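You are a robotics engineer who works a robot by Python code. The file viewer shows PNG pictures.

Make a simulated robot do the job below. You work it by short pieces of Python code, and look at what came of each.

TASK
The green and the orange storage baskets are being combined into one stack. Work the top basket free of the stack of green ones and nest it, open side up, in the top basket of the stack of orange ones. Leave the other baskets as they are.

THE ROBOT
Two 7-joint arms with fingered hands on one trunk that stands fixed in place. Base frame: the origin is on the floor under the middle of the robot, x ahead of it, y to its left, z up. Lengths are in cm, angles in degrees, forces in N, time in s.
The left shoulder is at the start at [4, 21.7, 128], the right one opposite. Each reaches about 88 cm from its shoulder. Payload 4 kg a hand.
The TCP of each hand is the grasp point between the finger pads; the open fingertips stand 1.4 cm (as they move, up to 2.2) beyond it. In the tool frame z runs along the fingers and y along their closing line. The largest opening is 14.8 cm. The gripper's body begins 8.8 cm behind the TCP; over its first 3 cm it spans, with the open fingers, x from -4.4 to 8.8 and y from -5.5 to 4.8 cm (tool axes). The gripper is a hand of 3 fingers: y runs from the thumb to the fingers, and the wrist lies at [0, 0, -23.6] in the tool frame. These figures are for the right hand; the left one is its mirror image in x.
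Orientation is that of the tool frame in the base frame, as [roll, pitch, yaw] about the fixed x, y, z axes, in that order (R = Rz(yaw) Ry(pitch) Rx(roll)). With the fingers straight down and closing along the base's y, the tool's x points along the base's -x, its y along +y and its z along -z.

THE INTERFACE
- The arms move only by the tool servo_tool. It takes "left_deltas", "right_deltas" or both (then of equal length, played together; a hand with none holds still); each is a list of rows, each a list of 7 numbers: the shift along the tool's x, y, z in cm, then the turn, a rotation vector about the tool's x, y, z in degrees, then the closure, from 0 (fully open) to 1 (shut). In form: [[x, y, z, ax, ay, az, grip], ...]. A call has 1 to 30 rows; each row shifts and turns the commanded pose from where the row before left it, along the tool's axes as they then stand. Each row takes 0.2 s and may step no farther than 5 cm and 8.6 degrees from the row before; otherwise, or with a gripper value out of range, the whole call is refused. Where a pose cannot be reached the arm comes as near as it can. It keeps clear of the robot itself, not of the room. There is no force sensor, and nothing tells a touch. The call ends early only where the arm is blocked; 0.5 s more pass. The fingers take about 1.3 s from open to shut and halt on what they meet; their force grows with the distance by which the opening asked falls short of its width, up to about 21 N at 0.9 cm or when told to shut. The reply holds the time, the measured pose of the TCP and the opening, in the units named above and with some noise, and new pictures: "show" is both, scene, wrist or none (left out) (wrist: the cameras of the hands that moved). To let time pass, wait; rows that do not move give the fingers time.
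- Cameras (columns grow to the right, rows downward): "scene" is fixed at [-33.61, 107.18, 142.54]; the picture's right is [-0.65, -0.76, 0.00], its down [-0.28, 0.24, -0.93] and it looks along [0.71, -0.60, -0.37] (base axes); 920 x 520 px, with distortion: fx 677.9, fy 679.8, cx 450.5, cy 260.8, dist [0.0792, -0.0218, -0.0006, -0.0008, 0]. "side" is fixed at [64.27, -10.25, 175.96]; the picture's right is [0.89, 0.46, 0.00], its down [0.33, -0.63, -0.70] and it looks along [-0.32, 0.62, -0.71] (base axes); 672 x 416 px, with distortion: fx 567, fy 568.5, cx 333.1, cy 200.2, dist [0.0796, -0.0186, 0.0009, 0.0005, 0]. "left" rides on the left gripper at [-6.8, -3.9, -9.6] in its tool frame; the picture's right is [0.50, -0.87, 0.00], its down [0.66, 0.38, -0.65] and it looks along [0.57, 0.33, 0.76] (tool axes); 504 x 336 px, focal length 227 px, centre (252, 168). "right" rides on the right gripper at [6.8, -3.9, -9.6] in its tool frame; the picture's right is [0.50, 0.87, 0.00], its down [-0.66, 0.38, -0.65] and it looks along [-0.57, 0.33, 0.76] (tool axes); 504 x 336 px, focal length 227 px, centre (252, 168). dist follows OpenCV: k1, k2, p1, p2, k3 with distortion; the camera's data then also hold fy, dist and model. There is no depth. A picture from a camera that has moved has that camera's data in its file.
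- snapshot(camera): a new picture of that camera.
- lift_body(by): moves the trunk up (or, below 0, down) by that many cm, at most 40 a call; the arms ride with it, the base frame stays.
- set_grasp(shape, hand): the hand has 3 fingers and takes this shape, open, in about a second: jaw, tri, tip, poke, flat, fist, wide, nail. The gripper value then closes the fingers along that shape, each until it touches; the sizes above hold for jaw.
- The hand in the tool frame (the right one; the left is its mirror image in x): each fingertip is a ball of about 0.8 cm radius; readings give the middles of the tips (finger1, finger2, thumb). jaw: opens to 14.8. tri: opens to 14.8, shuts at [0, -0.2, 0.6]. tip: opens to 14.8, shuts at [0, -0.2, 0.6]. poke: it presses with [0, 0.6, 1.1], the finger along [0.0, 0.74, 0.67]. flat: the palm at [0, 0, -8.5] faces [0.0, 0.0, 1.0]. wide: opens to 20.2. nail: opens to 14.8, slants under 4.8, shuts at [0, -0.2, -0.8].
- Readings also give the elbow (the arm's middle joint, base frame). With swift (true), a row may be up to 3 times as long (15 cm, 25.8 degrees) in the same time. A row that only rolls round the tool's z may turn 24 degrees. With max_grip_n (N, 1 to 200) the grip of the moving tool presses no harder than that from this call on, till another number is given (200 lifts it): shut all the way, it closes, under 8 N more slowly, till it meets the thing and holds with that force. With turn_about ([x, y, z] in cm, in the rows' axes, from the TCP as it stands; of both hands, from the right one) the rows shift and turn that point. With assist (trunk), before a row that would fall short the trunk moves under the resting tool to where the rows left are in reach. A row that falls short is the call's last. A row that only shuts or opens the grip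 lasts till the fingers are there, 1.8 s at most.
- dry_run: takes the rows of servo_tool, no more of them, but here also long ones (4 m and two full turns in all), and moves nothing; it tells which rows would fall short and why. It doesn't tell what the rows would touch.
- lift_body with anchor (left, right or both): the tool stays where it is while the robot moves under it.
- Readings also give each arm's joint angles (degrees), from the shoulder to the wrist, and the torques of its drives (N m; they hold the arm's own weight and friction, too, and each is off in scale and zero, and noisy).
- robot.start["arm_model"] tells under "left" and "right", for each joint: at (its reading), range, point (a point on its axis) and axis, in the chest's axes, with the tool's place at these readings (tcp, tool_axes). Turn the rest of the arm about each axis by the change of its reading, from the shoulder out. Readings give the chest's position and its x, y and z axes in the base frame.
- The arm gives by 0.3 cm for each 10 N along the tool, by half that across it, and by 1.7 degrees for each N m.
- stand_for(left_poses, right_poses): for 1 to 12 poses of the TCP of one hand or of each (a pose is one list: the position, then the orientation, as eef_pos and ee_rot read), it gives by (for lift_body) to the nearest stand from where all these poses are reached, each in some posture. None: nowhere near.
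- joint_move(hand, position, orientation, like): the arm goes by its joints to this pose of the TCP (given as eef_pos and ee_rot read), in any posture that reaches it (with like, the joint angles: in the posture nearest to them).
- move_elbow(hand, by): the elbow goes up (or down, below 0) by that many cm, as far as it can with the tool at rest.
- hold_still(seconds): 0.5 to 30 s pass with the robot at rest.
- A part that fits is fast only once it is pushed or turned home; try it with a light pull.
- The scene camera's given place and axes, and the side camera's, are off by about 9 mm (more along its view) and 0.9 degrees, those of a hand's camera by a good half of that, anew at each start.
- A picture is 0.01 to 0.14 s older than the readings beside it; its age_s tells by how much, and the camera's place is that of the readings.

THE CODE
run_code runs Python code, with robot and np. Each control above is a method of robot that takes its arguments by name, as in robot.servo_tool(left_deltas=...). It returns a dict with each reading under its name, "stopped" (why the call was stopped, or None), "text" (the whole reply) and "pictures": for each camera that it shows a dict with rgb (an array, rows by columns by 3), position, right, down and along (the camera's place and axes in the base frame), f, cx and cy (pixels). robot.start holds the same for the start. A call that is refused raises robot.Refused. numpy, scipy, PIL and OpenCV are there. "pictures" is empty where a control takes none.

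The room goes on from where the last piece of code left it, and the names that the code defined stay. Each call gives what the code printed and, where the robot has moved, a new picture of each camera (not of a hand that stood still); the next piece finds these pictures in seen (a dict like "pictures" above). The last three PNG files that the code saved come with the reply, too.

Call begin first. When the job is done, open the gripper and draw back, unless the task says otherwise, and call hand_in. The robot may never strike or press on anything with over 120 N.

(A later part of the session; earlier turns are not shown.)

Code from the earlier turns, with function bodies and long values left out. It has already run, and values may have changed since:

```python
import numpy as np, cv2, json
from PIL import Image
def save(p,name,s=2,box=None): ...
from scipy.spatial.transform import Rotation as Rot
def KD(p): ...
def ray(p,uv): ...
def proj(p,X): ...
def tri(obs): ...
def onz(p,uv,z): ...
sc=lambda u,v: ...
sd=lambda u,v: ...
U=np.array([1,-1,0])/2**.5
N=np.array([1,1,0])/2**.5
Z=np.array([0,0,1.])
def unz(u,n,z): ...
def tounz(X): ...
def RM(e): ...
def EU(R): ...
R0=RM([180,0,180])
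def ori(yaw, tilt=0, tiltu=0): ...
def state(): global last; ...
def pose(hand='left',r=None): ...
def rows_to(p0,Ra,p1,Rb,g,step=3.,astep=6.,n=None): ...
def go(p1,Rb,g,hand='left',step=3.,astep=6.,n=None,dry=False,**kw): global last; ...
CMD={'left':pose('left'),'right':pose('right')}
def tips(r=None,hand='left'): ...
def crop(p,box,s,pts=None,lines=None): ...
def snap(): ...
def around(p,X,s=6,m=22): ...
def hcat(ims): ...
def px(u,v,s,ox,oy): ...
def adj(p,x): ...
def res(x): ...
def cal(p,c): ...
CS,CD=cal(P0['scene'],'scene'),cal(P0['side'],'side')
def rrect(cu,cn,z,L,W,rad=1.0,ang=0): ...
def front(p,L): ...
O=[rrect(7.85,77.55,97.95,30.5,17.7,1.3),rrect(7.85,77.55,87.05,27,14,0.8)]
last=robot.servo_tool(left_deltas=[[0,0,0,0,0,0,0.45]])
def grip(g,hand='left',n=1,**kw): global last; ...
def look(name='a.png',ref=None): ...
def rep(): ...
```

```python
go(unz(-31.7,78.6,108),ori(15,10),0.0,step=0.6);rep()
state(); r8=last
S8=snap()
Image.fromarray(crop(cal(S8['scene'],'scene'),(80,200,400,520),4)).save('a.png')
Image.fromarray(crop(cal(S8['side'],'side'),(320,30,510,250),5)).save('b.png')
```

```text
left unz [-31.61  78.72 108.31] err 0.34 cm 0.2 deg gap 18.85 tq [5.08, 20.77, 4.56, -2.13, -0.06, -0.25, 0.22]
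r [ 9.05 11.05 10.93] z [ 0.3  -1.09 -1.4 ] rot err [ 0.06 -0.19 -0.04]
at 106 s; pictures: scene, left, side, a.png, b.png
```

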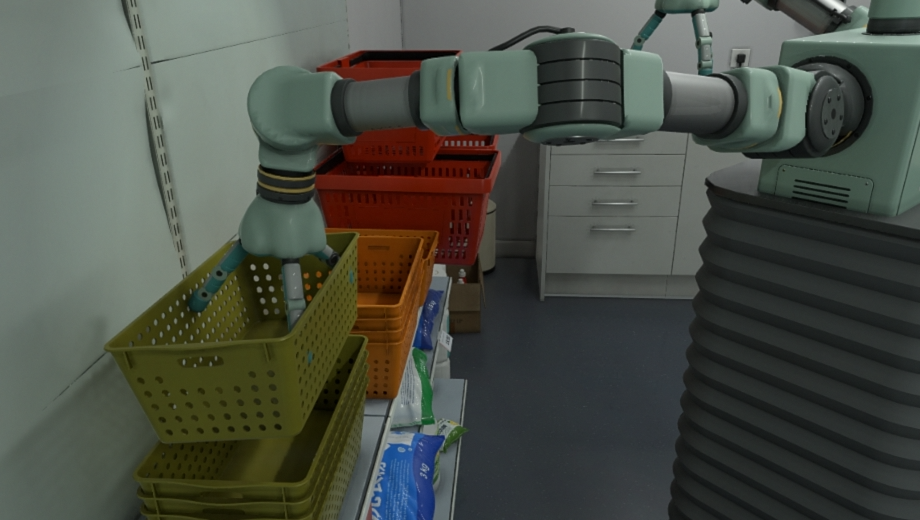

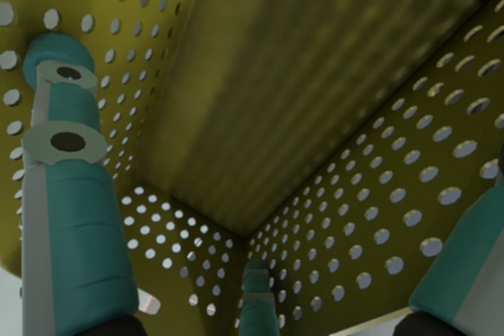

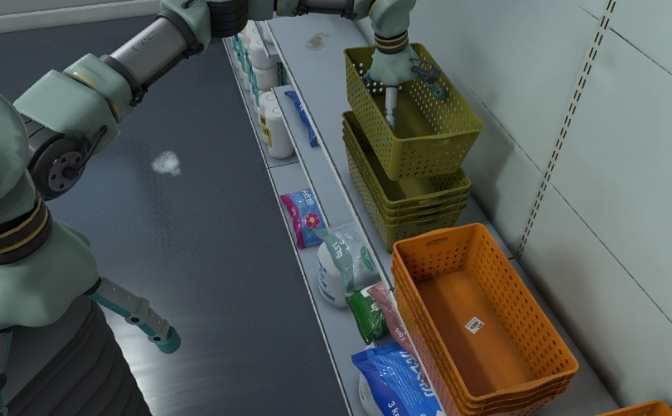

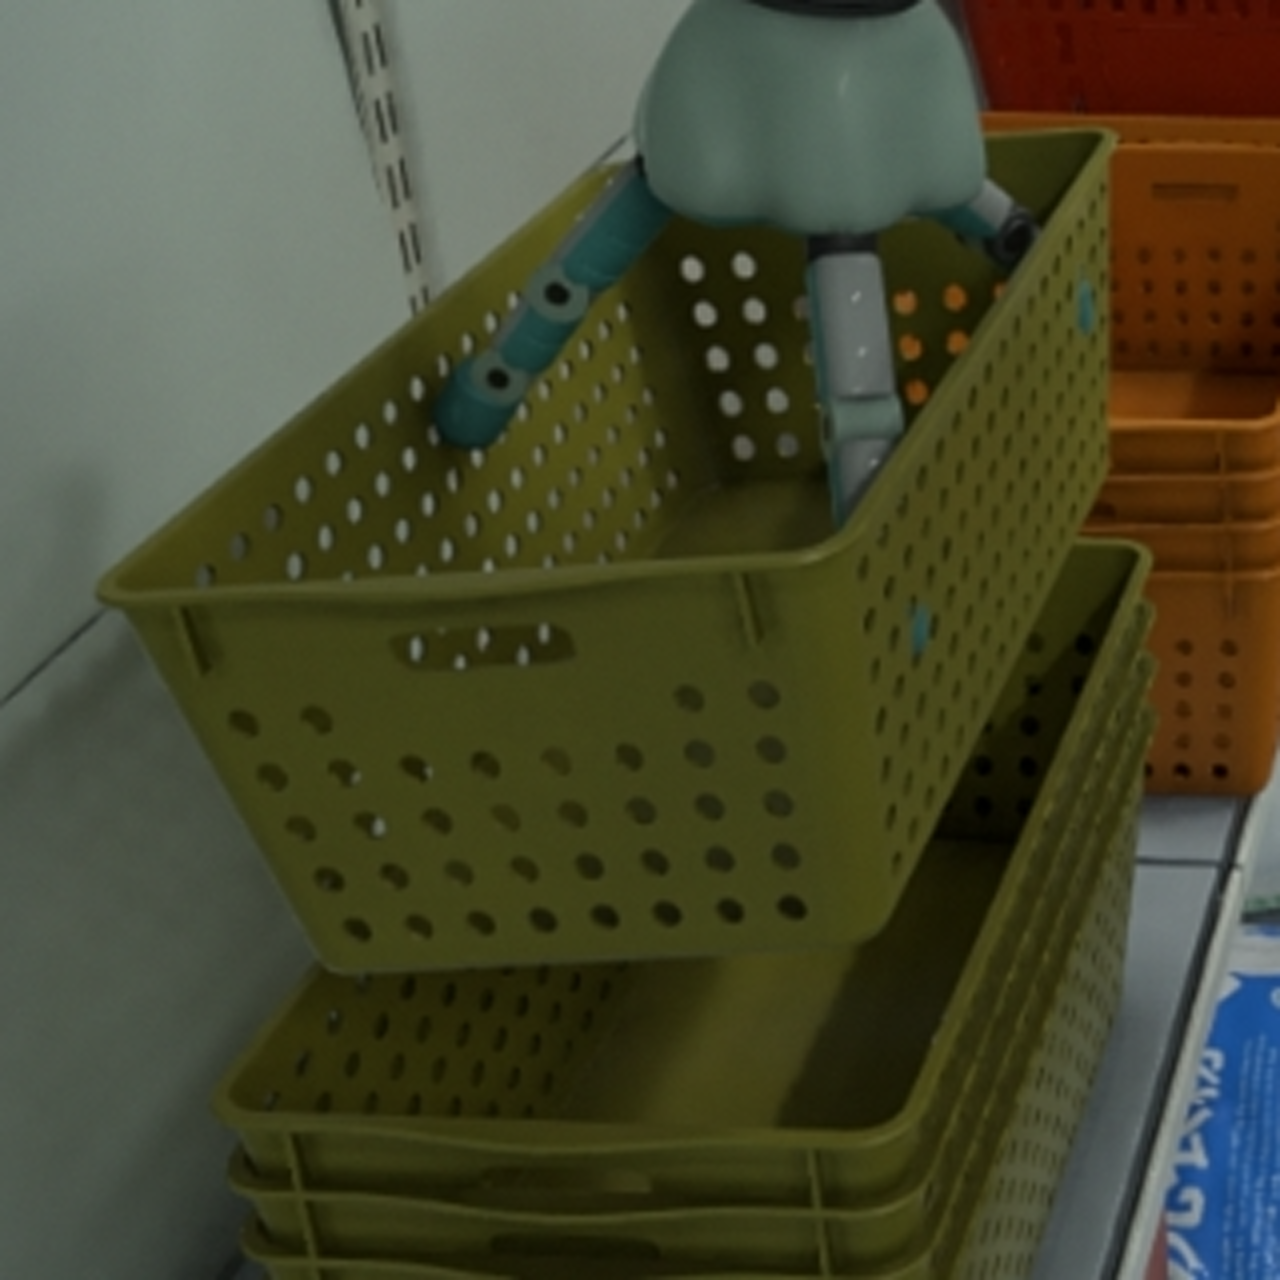

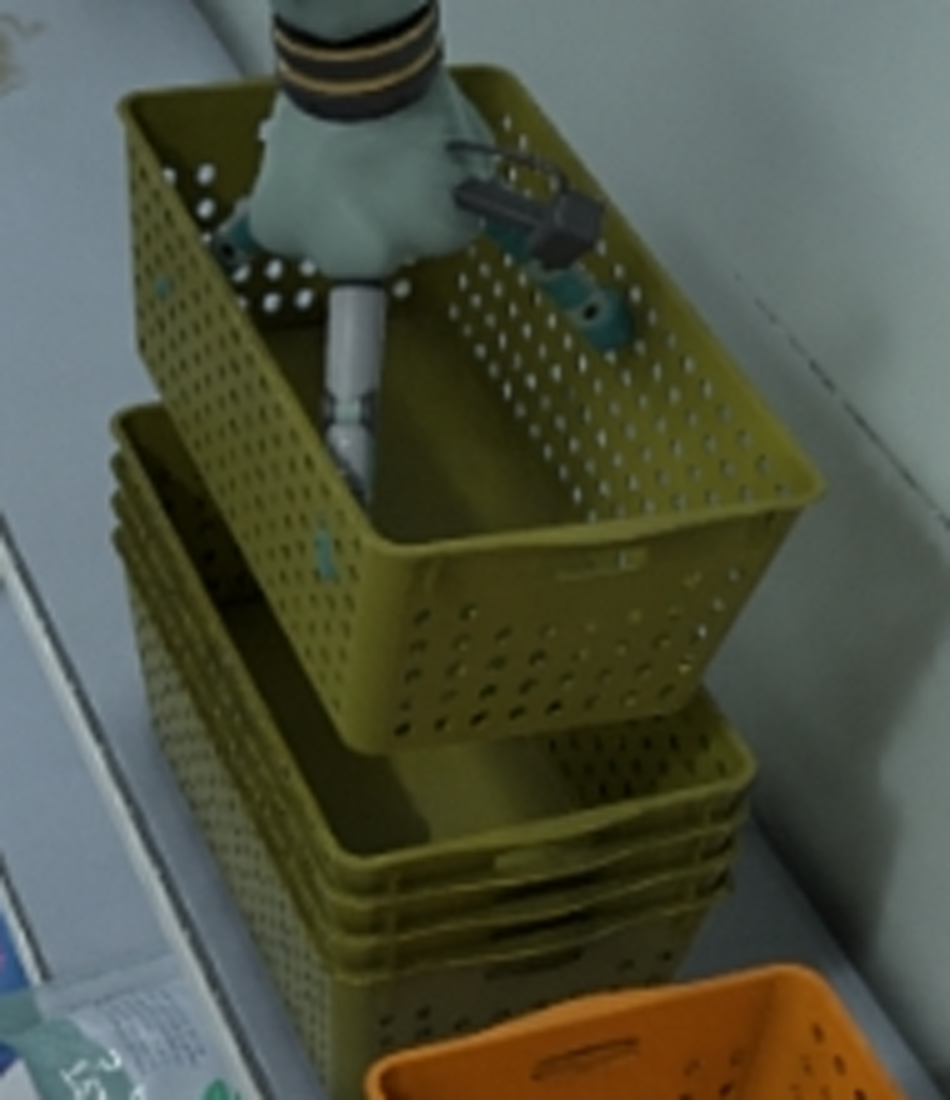

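```python
c8=[((98,597),(508,65)),((835,555),(117,97)),((1117,133),(385,556)),((600,168),(826,492))]
Xs=np.array([tri([(CS,px(*a,4,80,200)),(CD,px(*b,5,320,30))])[0] for a,b in c8]); print(tounz(Xs))
M=np.array([unz(-15.15,8.75,0),unz(-15.15,-8.75,0),unz(15.15,-8.75,0),unz(15.15,8.75,0)])
Rb,_=Rot.align_vectors(Xs-Xs.mean(0),M); cb=Xs.mean(0)
print(tounz(cb),np.degrees(Rb.as_rotvec())@np.array([U,N,Z]).T)
def model(c,R): return [c+R.apply(rrect(0,0,0,30.5,17.7,1.3)),c+R.apply(rrect(0,0,-11.3,27.1,14.3,0.8))]
Image.fromarray(crop(cal(S8['scene'],'scene'),(80,200,400,520),3,lines=model(cb,Rb))).save('a.png')
Image.fromarray(crop(cal(S8['side'],'side'),(320,30,510,250),4,lines=model(cb,Rb)+[rrect(-31.75,80.6,98.0,30.5,17.7,1.3)])).save('b.png')
```

```text
[[-46.68  89.41 112.38]
 [-46.99  72.04 113.95]
 [-16.96  72.07 113.18]
 [-17.21  89.35 111.71]]
[-31.96  80.72 112.81] [-5.03  1.39 -0.01]
at 106 s; pictures: a.png, b.png
```

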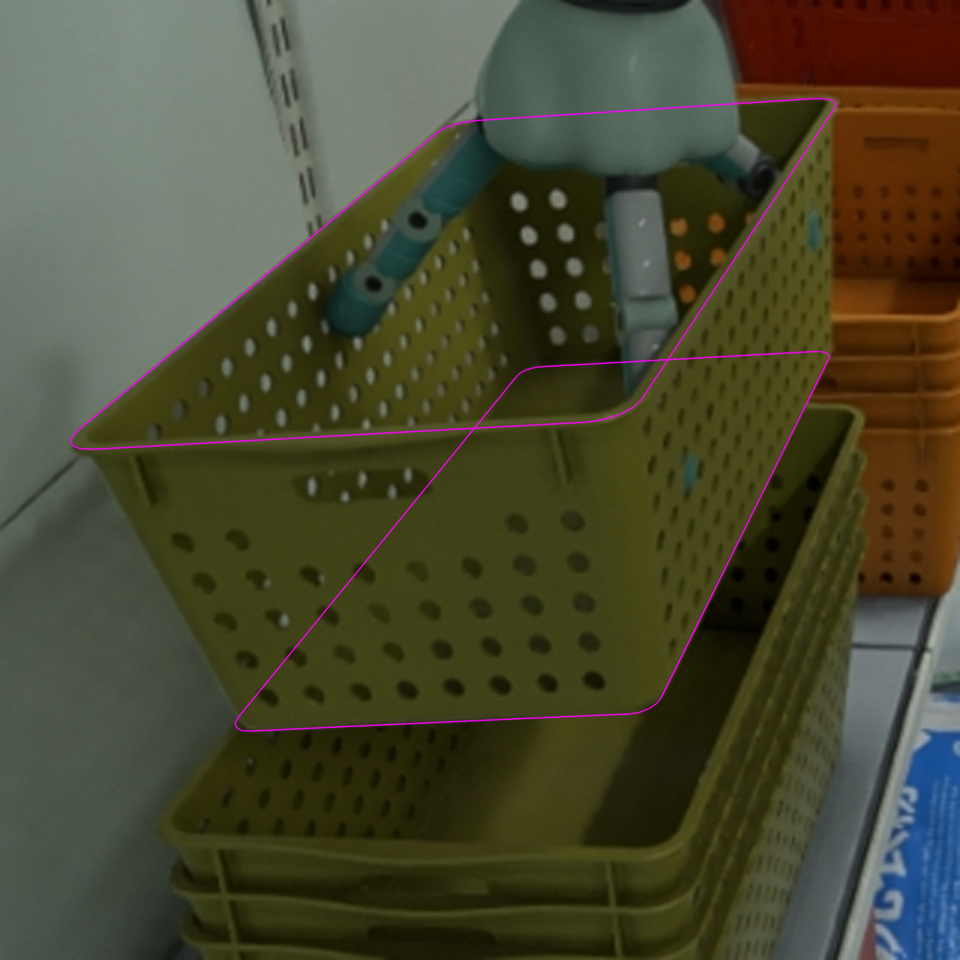

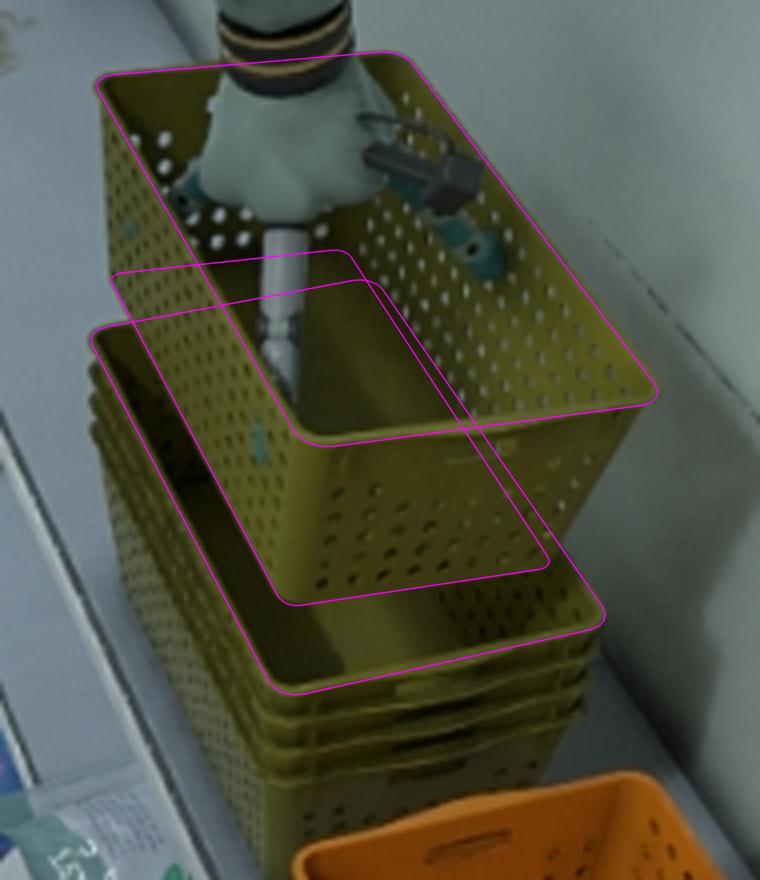

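```python
p8,R8=pose('left',r8)
tH=Rb.inv().apply(p8-cb); RH=Rb.inv()*R8     # hand in basket frame
def hand_for(c,R=Rot.identity()): return c+R.apply(tH),R*RH
def basket_now():
    p,R=pose(); Rk=R*RH.inv(); return p-Rk.apply(tH),Rk
go(*hand_for(unz(-31.8,80.2,113.6)),0.0,step=0.6,astep=1.0);rep()
go(*hand_for(unz(7.85,77.55,113.6)),0.0,dry=True)
go(*hand_for(unz(7.85,77.55,113.6)),0.0,step=1.4);rep()
state()
def chk(name='a.png'):
    S=snap(); c,R=basket_now(); print('basket',tounz(c),np.degrees(R.as_rotvec())@np.array([U,N,Z]).T)
    L=model(c,R)+[O[0]]
    Image.fromarray(crop(cal(S['scene'],'scene'),(260,130,460,410),4,lines=L)).save('a.png')
    Image.fromarray(crop(cal(S['side'],'side'),(370,140,650,416),4,lines=L)).save('b.png')
    return S
S9=chk()
```

```text
left unz [-31.37  78.93 109.13] err 0.35 cm 0.2 deg gap 20.19 tq [4.0, 19.06, 4.83, -1.23, -0.1, -0.14, 0.2]
r [10.64 10.67 10.81] z [-0.76 -0.83 -1.16] rot err [ 0.01 -0.1   0.14]
every row is in reach
left fingertips at the last pose, as now bent (base frame): [[66.7, 55.1, 112.8], [49.4, 50.7, 108.4], [62.4, 37.5, 109.2]]
left unz [  8.22  76.15 109.29] err 0.38 cm 0.2 deg gap 20.15 tq [14.38, 7.36, 3.81, -3.1, -0.1, -0.24, 0.22]
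r [10.64 10.67 10.95] z [-0.76 -0.83 -1.44] rot err [-0.11  0.08  0.17]
basket [  7.75  77.75 113.92] [-0.11  0.08  0.17]
at 118 s; pictures: scene, left, side, a.png, b.png
```

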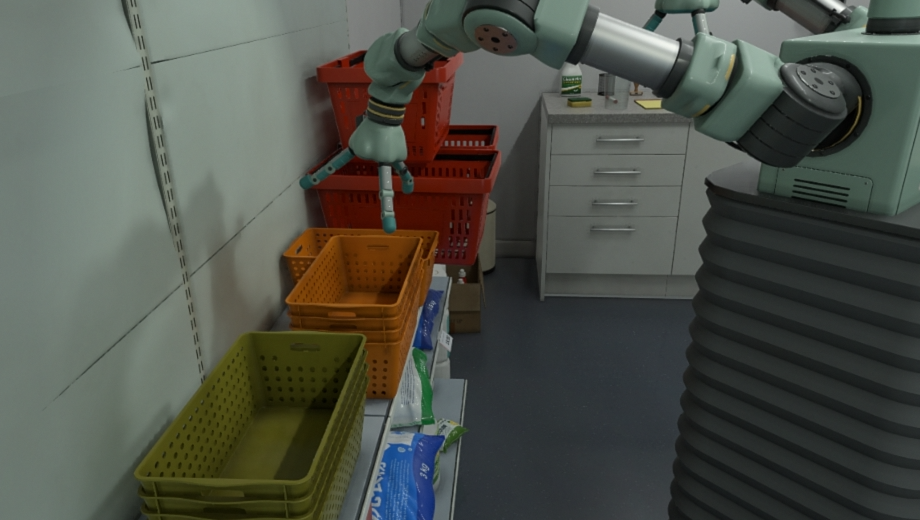

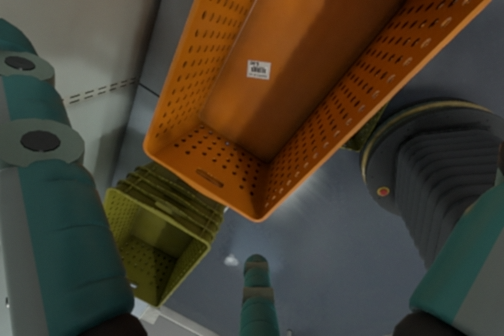

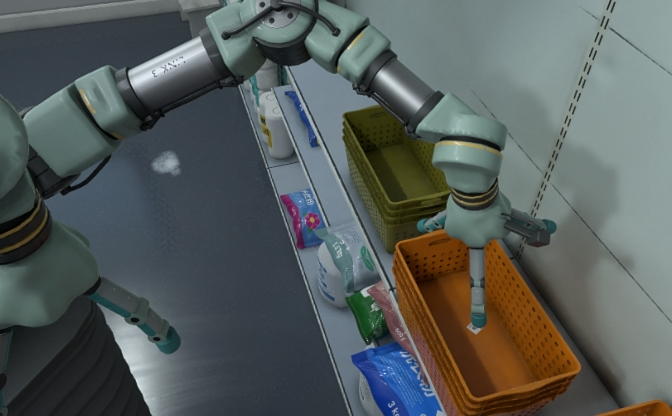

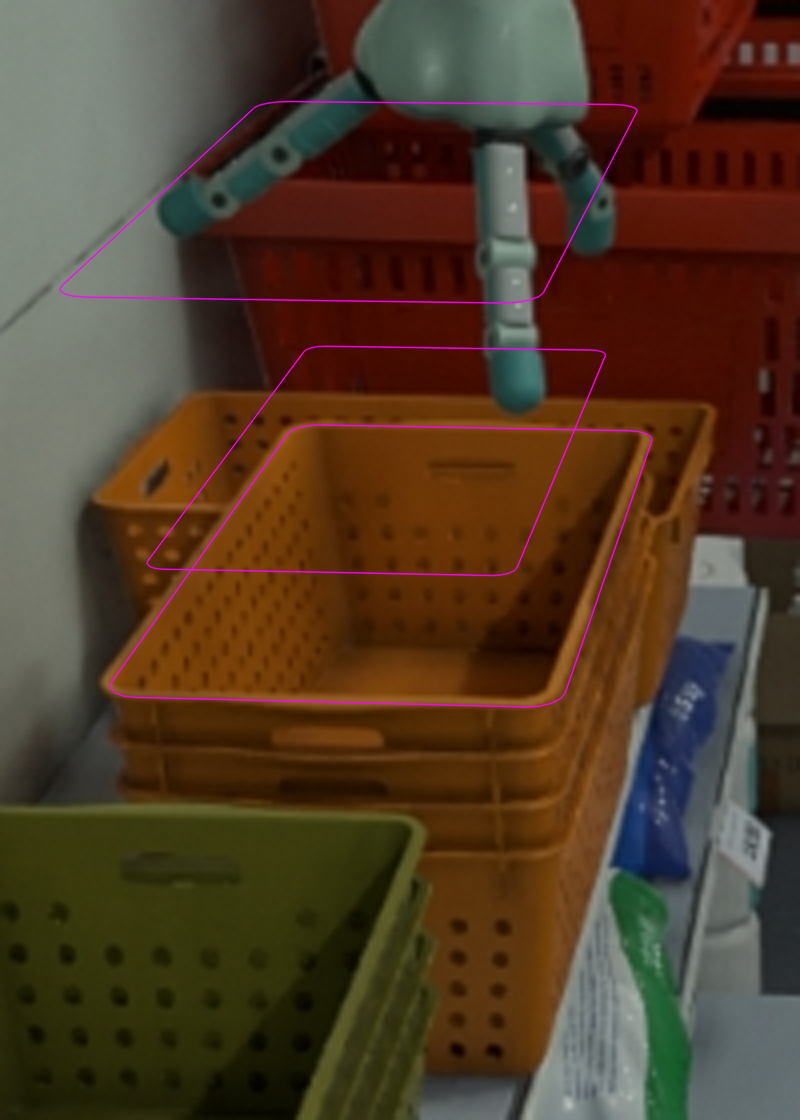

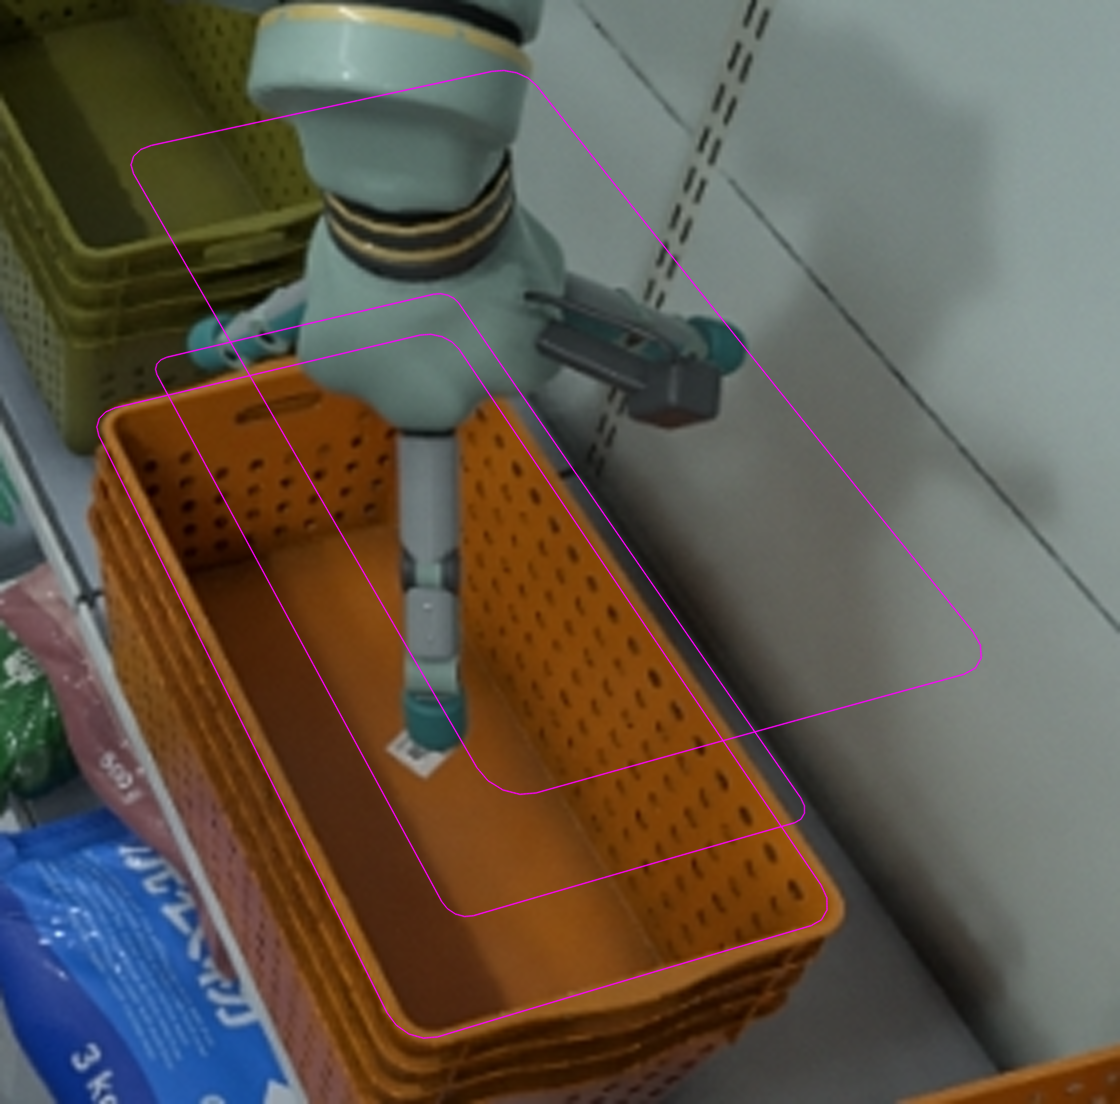

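```python
print(last['text'])
save(S9['left'],'a.png',3)
q=robot.snapshot(camera='right')['pictures']['right']
save(q,'b.png',3)
print(onz(S9['left'],(360,138),5), tounz(onz(S9['left'],(360,138),5)))
```

```text
time: 117.8
left_eef_pos: [59.66, 48.05, 109.29]
left_ee_rot: [173.6, 13.7, -165.5]
left_finger_gap: 20.15
left_shape: wide
left_fingertips: [[-9.23, 5.3, -0.76], [9.28, 5.27, -0.83], [-0.02, -10.95, -1.44]]
left_joint angles: [-55.3, 135.9, 30.8, 73.9, -87.7, 69.1, -77.7]
left_joint torques: [15.17, 7.42, 3.43, -2.66, -0.14, -0.29, 0.25]
left_elbow: [27.8, 46.02, 141.11]
right_eef_pos: [31.14, 3.42, 129.37]
right_ee_rot: [-179.9, -0.1, -179.9]
right_finger_gap: 14.8
right_shape: jaw
right_fingertips: [[7.14, 4.1, 0.6], [-7.06, 4.12, 0.61], [-0.03, -8.17, 0.64]]
right_joint angles: [117.4, 6.6, -70.2, 105.0, -103.3, 129.0, 150.7]
right_joint torques: [19.79, 0.76, 4.24, -0.56, 0.02, 0.07, -0.12]
right_elbow: [36.11, -23.27, 145.54]
trunk travel left (down, up): [-44.6, 6.0]
chest position: [0.54, 0.16, 127.48]
chest axes: [[1.0, 0.0, -0.0044], [0.0, 1.0, -0.0018], [0.0044, 0.0018, 1.0]]
[11.56 25.75  5.  ] [-10.03  26.38   5.  ]
at 118 s; pictures: a.png, b.png
```

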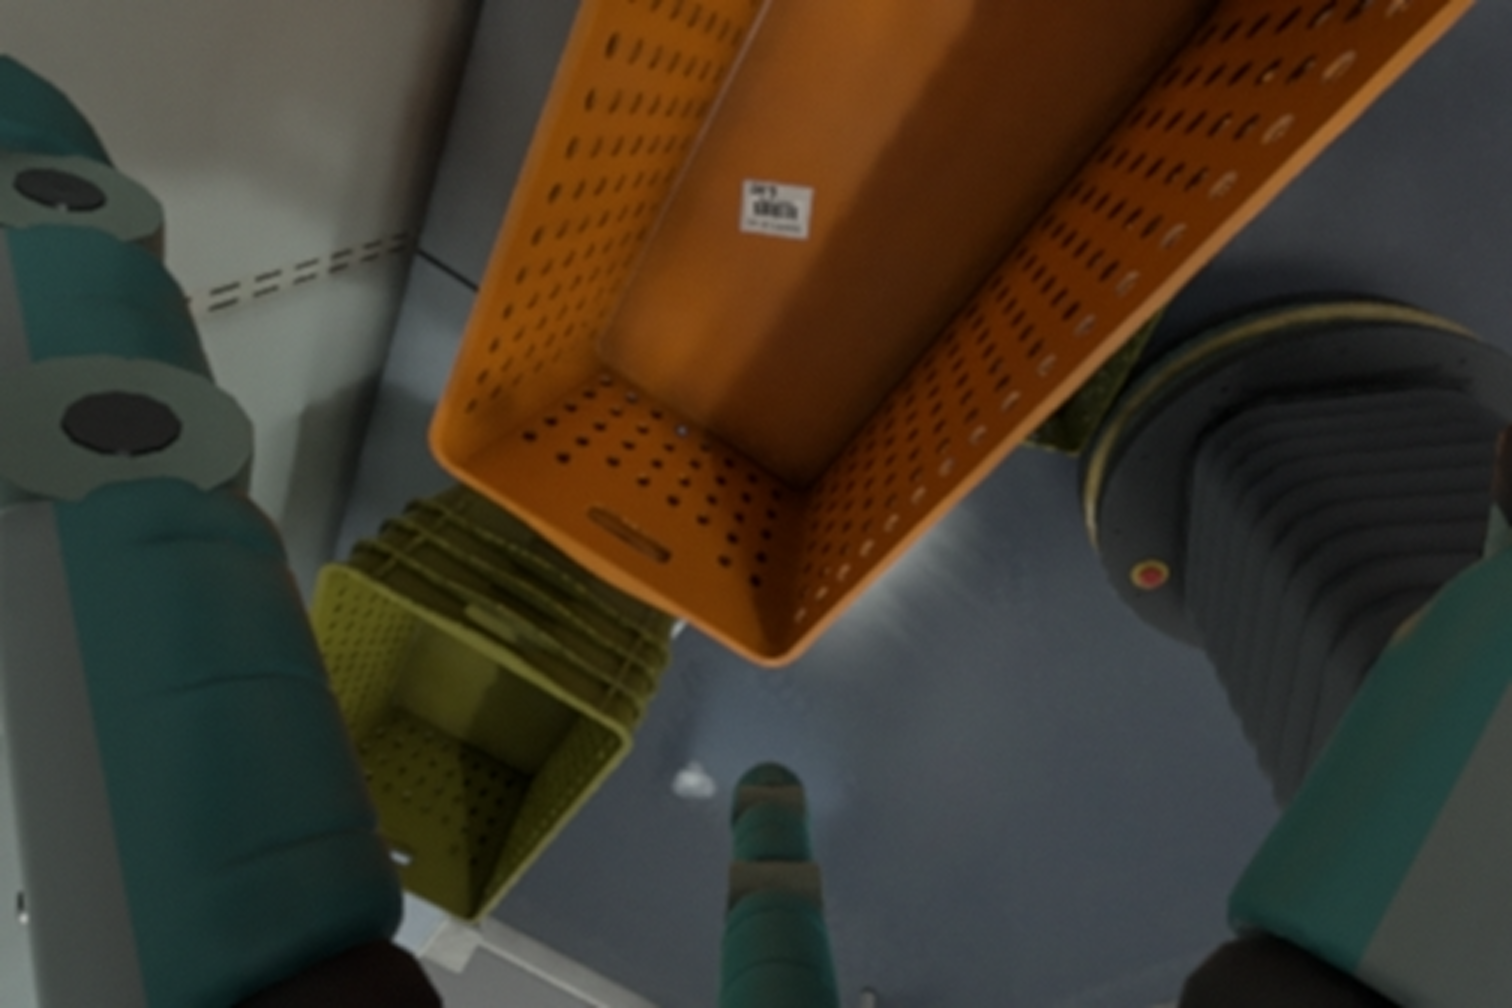

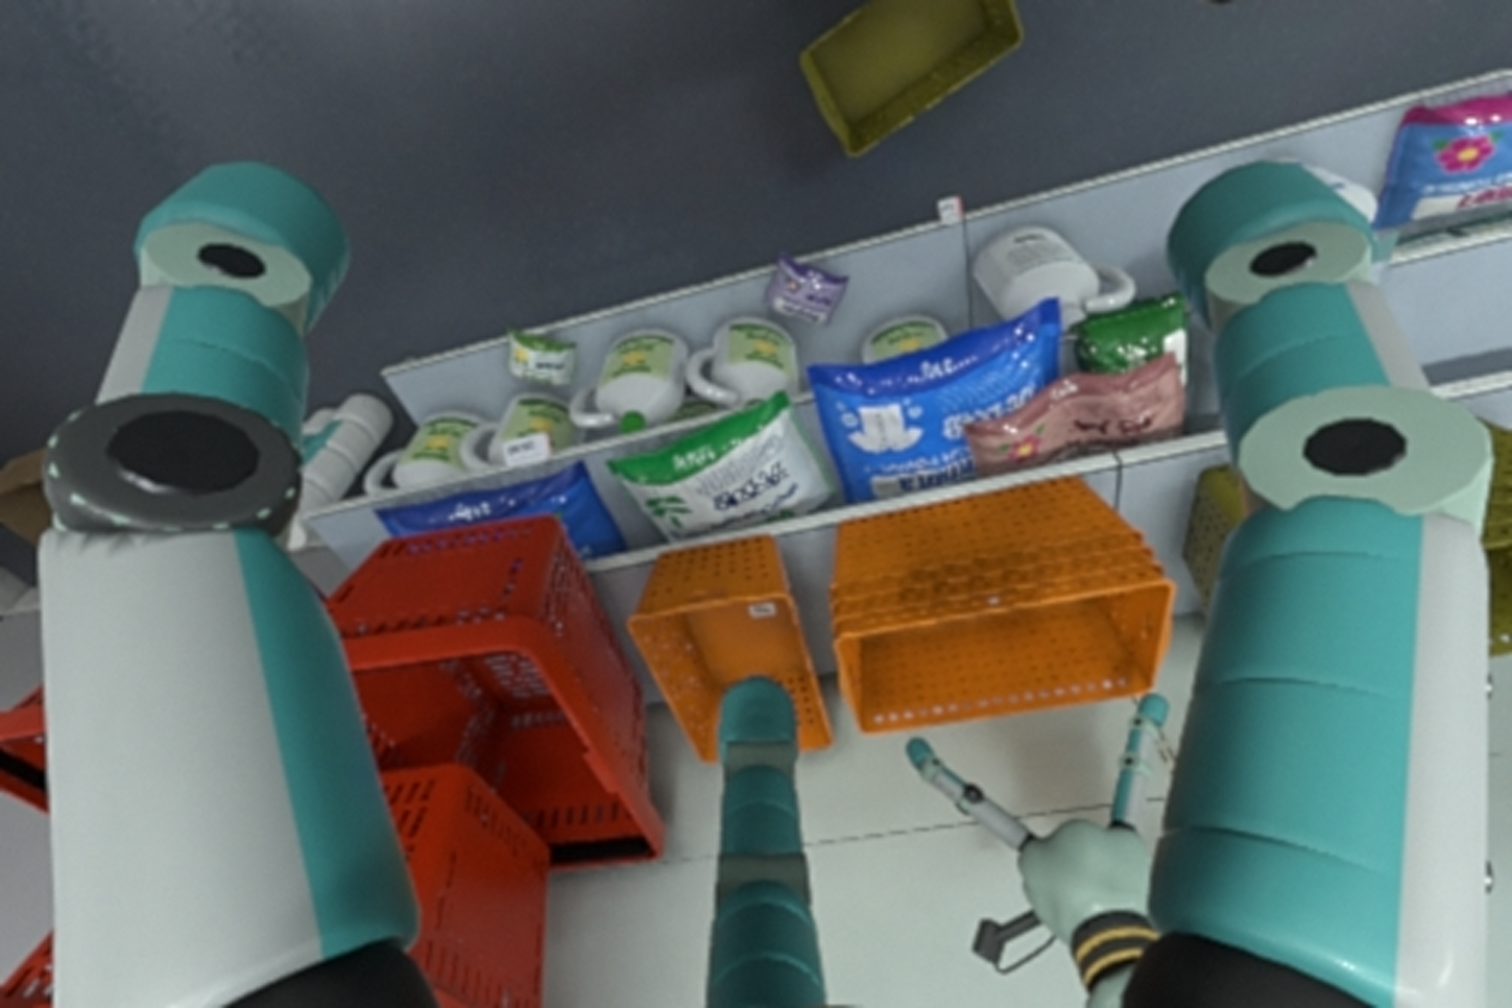

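```python
SR=q
for uv in [(800,60),(853,156),(1022,40)]:
    print(onz(SR,px(*uv,3,0,0),11),onz(SR,px(*uv,3,0,0),0))
last=robot.set_grasp(shape='jaw',hand='left')
go(unz(8,70,116),ori(15,10),0.0)
go([38,36,120],ori(15,0),0.0,dry=True)
```

```text
[35.62 13.82 11.  ] [36.58 15.05  0.  ]
[42.88 29.17 11.  ] [44.46 31.72  0.  ]
[16.11 42.48 11.  ] [15.39 46.17 -0.  ]
left unz [  7.95  70.21 116.35] err 0.41 cm 0.3 deg gap 14.77 tq [13.49, 8.18, 4.14, -3.26, -0.03, -0.17, 0.2]
every row is in reach
left fingertips at the last pose, as now bent (base frame): [[44.0, 42.0, 119.7], [30.2, 38.3, 119.8], [40.2, 28.3, 119.6]]
at 120 s; pictures: scene, left, side
```

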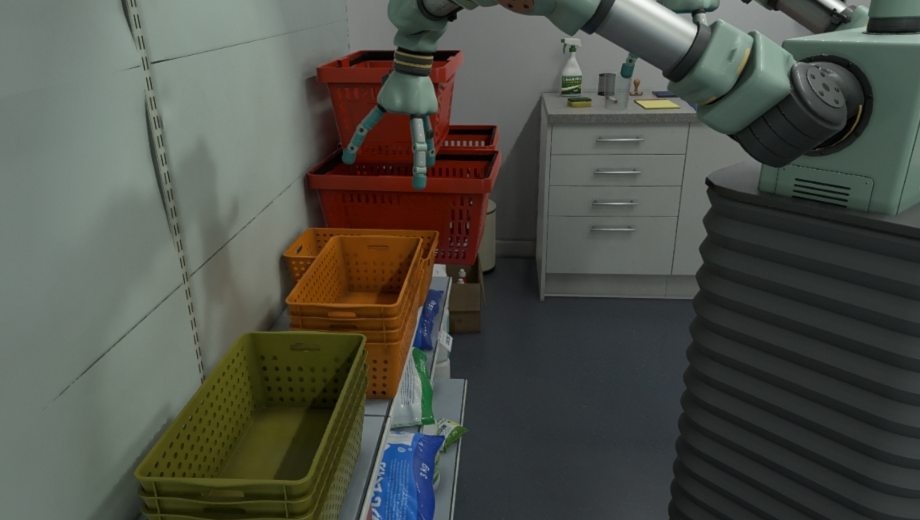

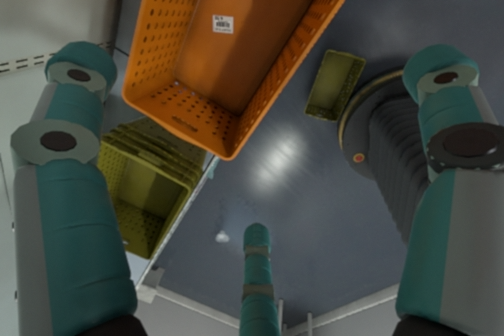

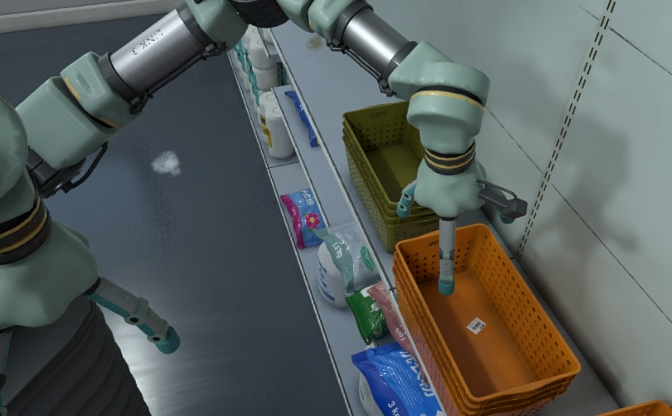

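```python
S10=dict(seen)
go([36,38,118],ori(15,0),0.0); state()
S11=snap()
save(S10['left'],'a.png',8,(280,30,400,150))
save(S11['left'],'b.png',3)
print(last['text'])
```

```text
left unz [ -1.5   52.69 118.26] err 0.46 cm 0.1 deg gap 14.77 tq [7.23, 12.01, 4.35, -2.47, 0.01, -0.05, 0.17]
time: 122.6
left_eef_pos: [36.18, 38.33, 118.29]
left_ee_rot: [-180.0, 0.1, -164.9]
left_finger_gap: 14.77
left_shape: jaw
left_fingertips: [[-7.21, 4.09, 0.6], [7.11, 4.03, 0.44], [-0.01, -8.18, 0.58]]
left_joint angles: [-14.7, 122.2, 20.4, 119.2, -89.0, 92.7, -66.6]
left_joint torques: [7.13, 11.07, 4.17, -2.63, -0.01, -0.22, 0.22]
left_elbow: [11.79, 51.97, 146.6]
right_eef_pos: [31.1, 3.43, 129.38]
right_ee_rot: [-179.9, -0.1, -179.9]
right_finger_gap: 14.8
right_shape: jaw
right_fingertips: [[7.14, 4.1, 0.6], [-7.06, 4.12, 0.61], [-0.03, -8.17, 0.64]]
right_joint angles: [117.4, 6.7, -70.3, 104.9, -103.4, 128.9, 150.5]
right_joint torques: [20.5, 0.35, 4.47, -0.8, 0.0, 0.06, -0.12]
right_elbow: [36.07, -23.19, 145.42]
trunk travel left (down, up): [-44.6, 6.0]
chest position: [0.38, 0.28, 127.5]
chest axes: [[1.0, 0.0, -0.0033], [0.0, 1.0, -0.0019], [0.0033, 0.0019, 1.0]]
at 123 s; pictures: scene, left, side, a.png, b.png
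```

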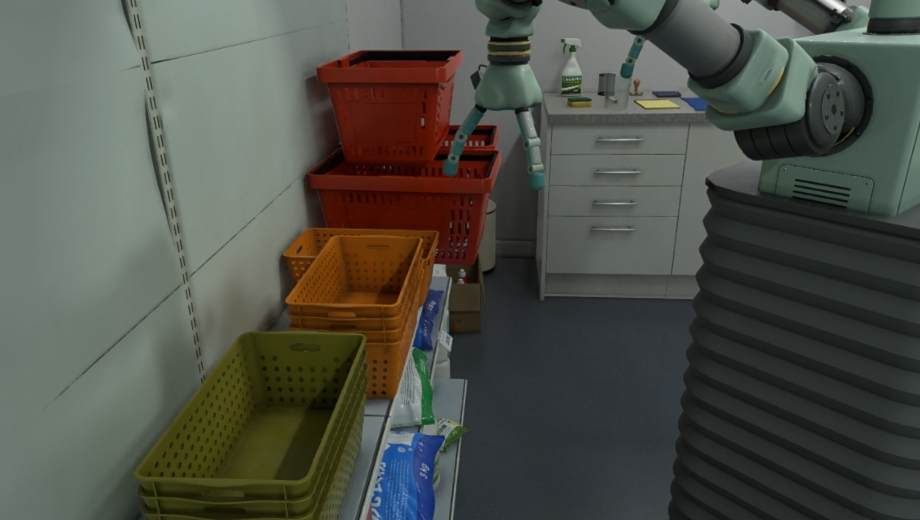

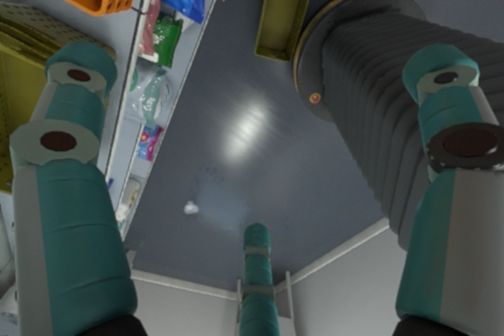

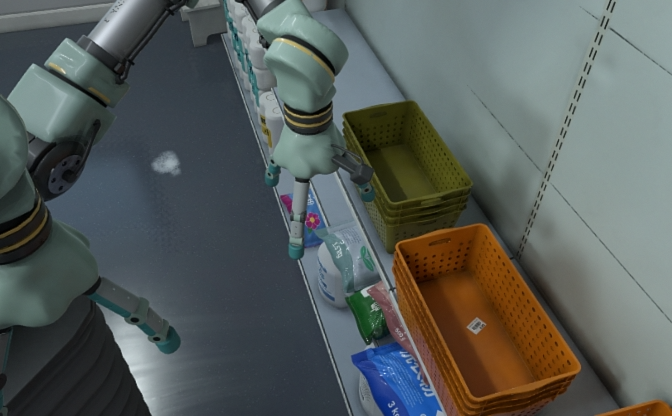

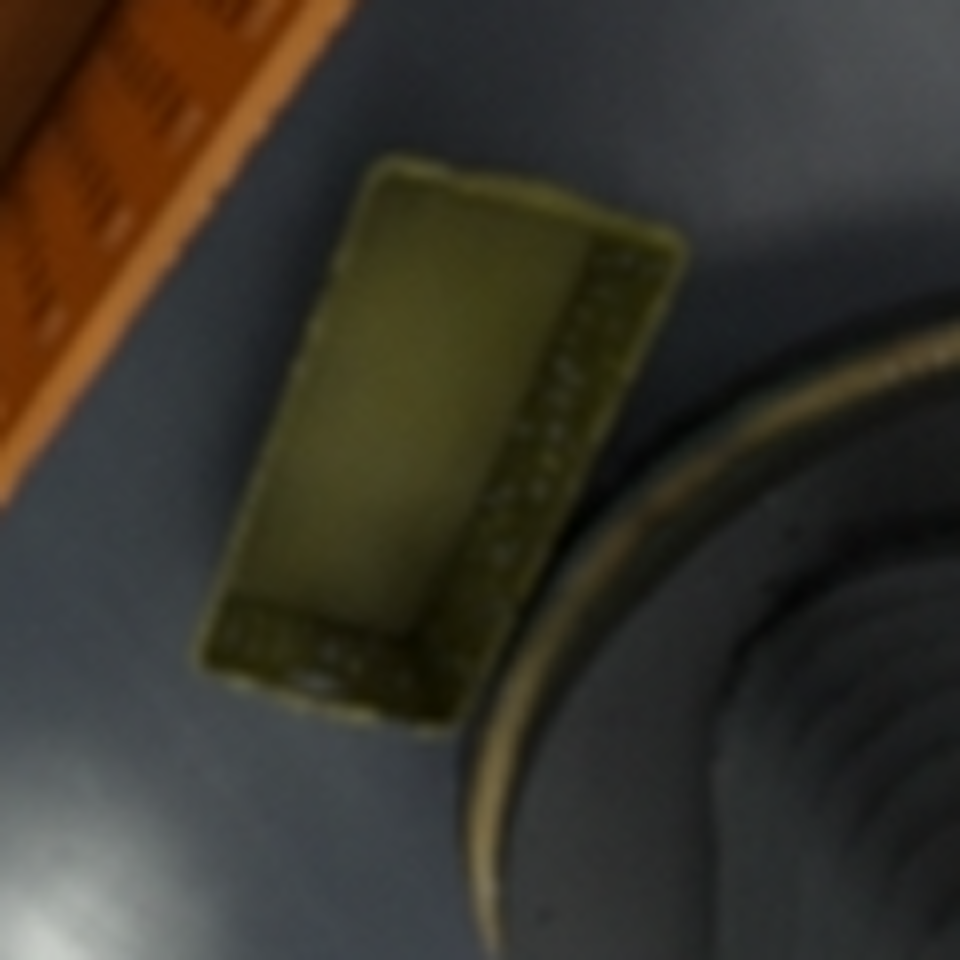

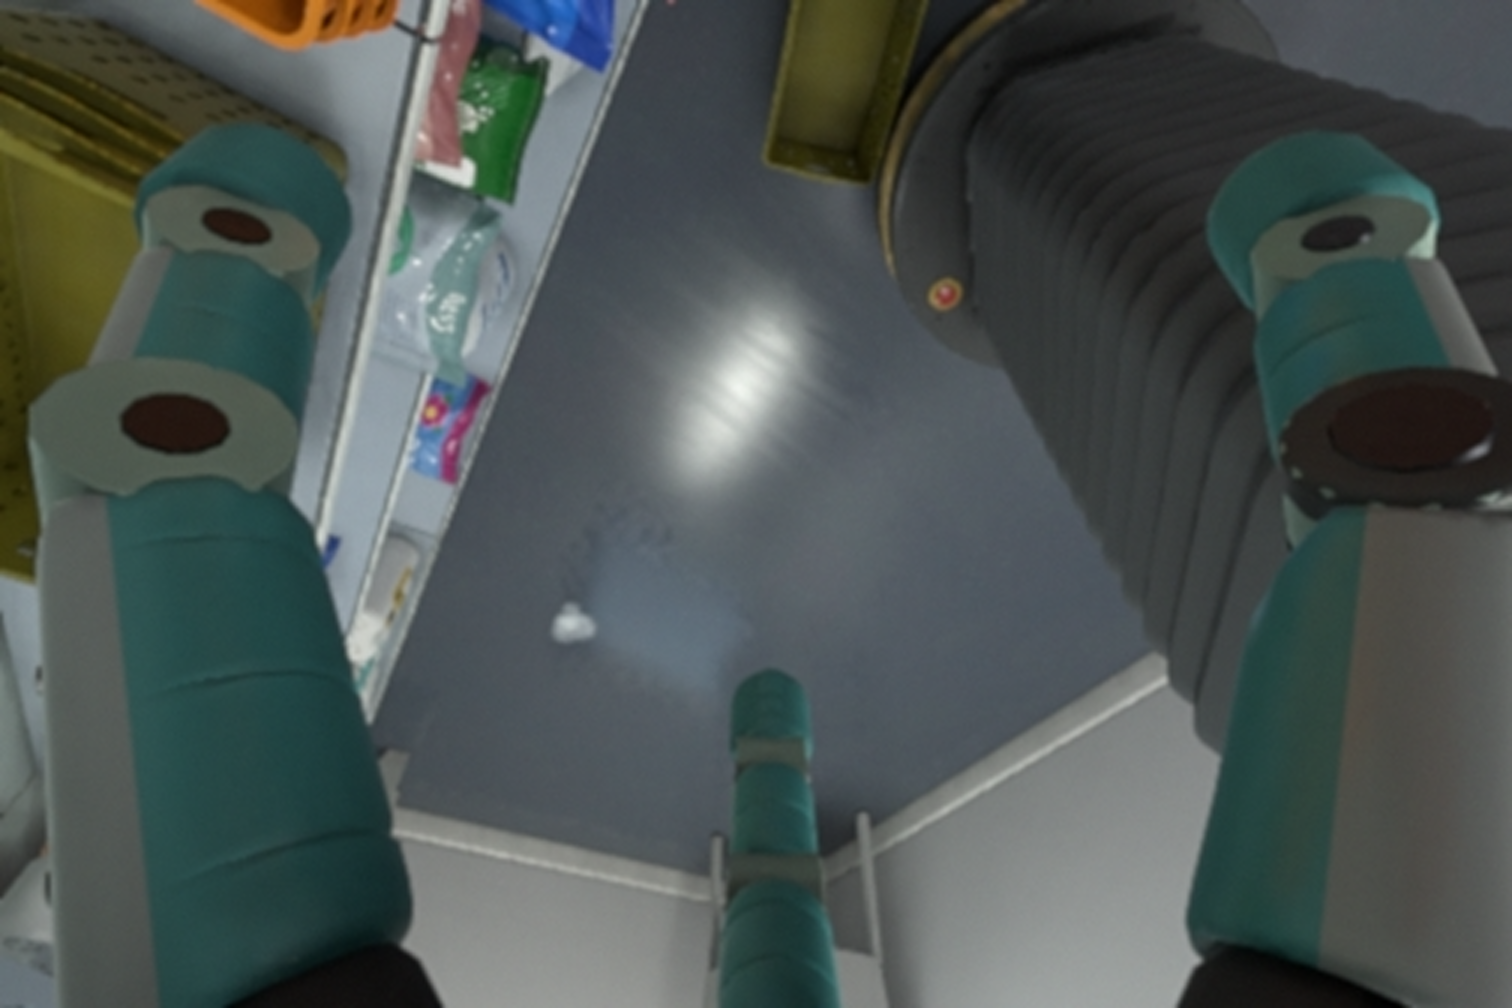

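```python
A=S10['left']
cs=[px(378,152,8,280,30),px(693,233,8,280,30),px(455,738,8,280,30),px(188,670,8,280,30)]
F=np.array([onz(A,c,11.3) for c in cs]); print(F, F.mean(0), [np.linalg.norm(F[i]-F[(i+1)%4]) for i in range(4)])
B=S11['left']
print(onz(B,px(762,163,3,0,0),11.3),onz(B,px(868,184,3,0,0),11.3))
print('tri',tri([(A,cs[3]),(B,px(762,163,3,0,0)),(SR,px(1024,40,3,0,0))]),tri([(A,cs[0]),(SR,px(853,158,3,0,0))]),tri([(A,cs[1]),(SR,px(797,58,3,0,0))]))
# shelf edges: line seen in two cameras, running along U -> solve in (n,z)
def edge(obs):
    Aa=[];bb=[]
    for p,uv in obs:
        o,d=ray(p,uv);o=tounz(o);d=tounz(d);nrm=np.array([d[2],-d[1]]);nrm/=np.linalg.norm(nrm)
        Aa.append(nrm);bb.append(nrm@o[1:])
    return np.linalg.lstsq(np.array(Aa),np.array(bb),rcond=None)[0]
print('bottom shelf',edge([(SR,px(700,283,3,0,0)),(CD,(322,320)),(CS,(461,450)),(B,px(560,240,3,0,0))]))
print('top shelf',edge([(SR,px(1130,452,3,0,0)),(CD,(360,210)),(CS,(387,418)),(B,px(432,40,3,0,0))]))
print('mid shelf', tounz(tri([(SR,px(300,515,3,0,0)),(CS,(451,277))])[0]), 'bottom end',tounz(tri([(SR,px(382,372,3,0,0)),(CS,(467,380))])[0]))
print('estop',tri([(A,(358.5,158)),(B,px(945,293,3,0,0))]))
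```

```text
[[42.96 29.32 11.3 ]
 [35.09 13.28 11.3 ]
 [ 7.45 26.96 11.3 ]
 [15.3  43.05 11.3 ]] [25.2  28.15 11.3 ] [np.float64(17.861376610935), np.float64(30.83217168081247), np.float64(17.905199283384178), np.float64(30.885265327782808)]
[15.31 42.83 11.3 ] [ 7.91 27.11 11.3 ]
tri (array([15.65, 42.79, 11.77]), [0.29, 0.22, 0.45]) (array([43.03, 29.29, 11.45]), [0.06, 0.06]) (array([35.39, 13.3 , 11.96]), [0.21, 0.21])
bottom shelf [65.2  13.05]
top shelf [72.01 76.87]
mid shelf [114.41  71.48  50.34] bottom end [113.87  66.19   9.94]
estop (array([-6.06, 19.46, 27.06]), [0.18, 0.18])
at 123 s; pictures: none, as the robot has not moved
```

```python
print('blue bag',[tounz(t[0]) for t in [tri([(SR,px(1055,300,3,0,0)),(CD,(352,355))]),tri([(SR,px(808,367,3,0,0)),(CS,(444,436))])]])
print('green bag',tounz(tri([(B,px(515,200,3,0,0)),(CD,(346,297))])[0]))
def gori(ang,lean):
    # tool y (thumb->fingers) along base direction ang; fingers lean inward (toward +y dir) by lean
    Rz=Rot.from_euler('z',ang-90,degrees=True)*R0
    d=np.array([np.cos(np.radians(ang)),np.sin(np.radians(ang)),0])
    return Rot.from_rotvec(np.cross(-Z,d)*np.radians(lean))*Rz
print(gori(-26.4,20).as_matrix())
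fl=lambda p,R:[float(a) for a in [*p,*EU(R)]]
for lean in [7,15,20]:
    print(lean,robot.stand_for(left_poses=[fl([12.5,34.4,6.5],gori(-26.4,lean)),fl([12.5,34.4,20],gori(-26.4,lean))])['text'],
      robot.stand_for(left_poses=[fl(unz(-6.3,77.8,99),gori(-45,lean)),fl(unz(-6.3,77.8,110),gori(-45,lean))])['text'])
go([16,46,105],gori(-26.4,20),0.5,dry=True)
```

```text
blue bag [array([-10.32,  63.16,  55.4 ]), array([23.15, 65.47, 52.21])]
green bag [-23.83  66.21  59.87]
[[ 0.44  0.84  0.31]
 [ 0.9  -0.42 -0.15]
 [ 0.    0.34 -0.94]]
7 by: -40.0 by: 0.0
15 by: -40.0 by: 0.0
20 by: -40.0 by: 0.0
left hand would fall short: row 13, 14, 15, 17, 18, 20, 22 (row 13: joint 4 at its end (1 is at the shoulder); short by 0.6 cm and 3.0 degrees; another posture of the arm reaches the last pose; with assist the robot looks for a place from which the rows are in reach)
left fingertips at the last pose, as now bent (base frame): [[16.6, 38.0, 106.1], [22.9, 50.8, 106.2], [9.4, 49.5, 101.9]]
at 123 s; pictures: scene, side
```

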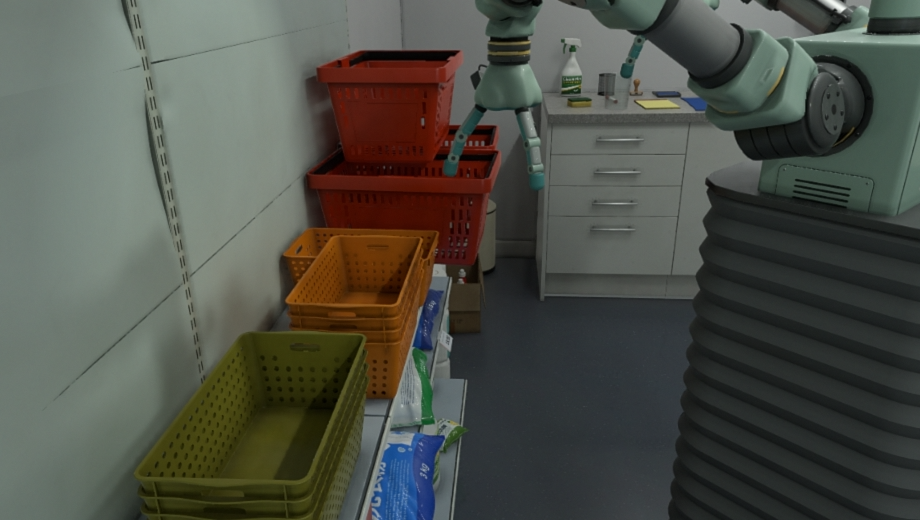

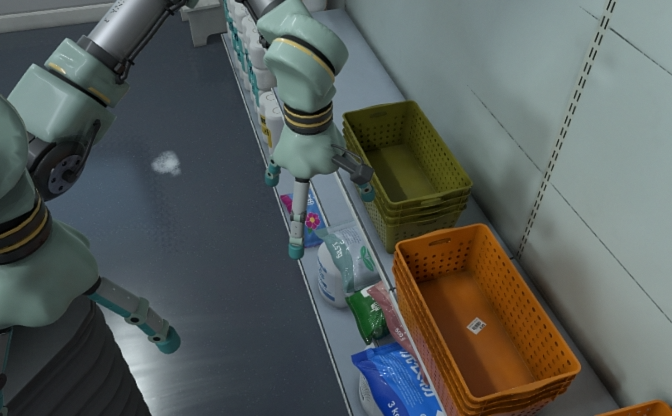

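```python
def dry_path(wps,g,hand='left',step=5,astep=8):
    p0,Ra=CMD[hand];rows=[]
    for p1,Rb in wps:
        rows+=rows_to(p0,Ra,np.array(p1,float),Rb,g,step,astep);p0,Ra=np.array(p1,float),Rb
    print(len(rows),robot.dry_run(**{hand+'_deltas':rows[:30]})['text'])
RG=gori(-26.4,18)
dry_path([([18,54,112],RG),([14,52,80],RG)],0.5)
```

```text
24 left hand would fall short: row 12, 13, 14, 15, 16, 17, 24 (row 12: joint 7 at its end (1 is at the shoulder); short by 0.6 cm and 3.0 degrees; another posture of the arm reaches the last pose; with assist the robot looks for a place from which the rows are in reach)
left fingertips at the last pose, as now bent (base frame): [[14.6, 44.0, 80.9], [20.9, 56.8, 81.1], [7.3, 55.6, 77.2]]
at 123 s; pictures: scene, side
```

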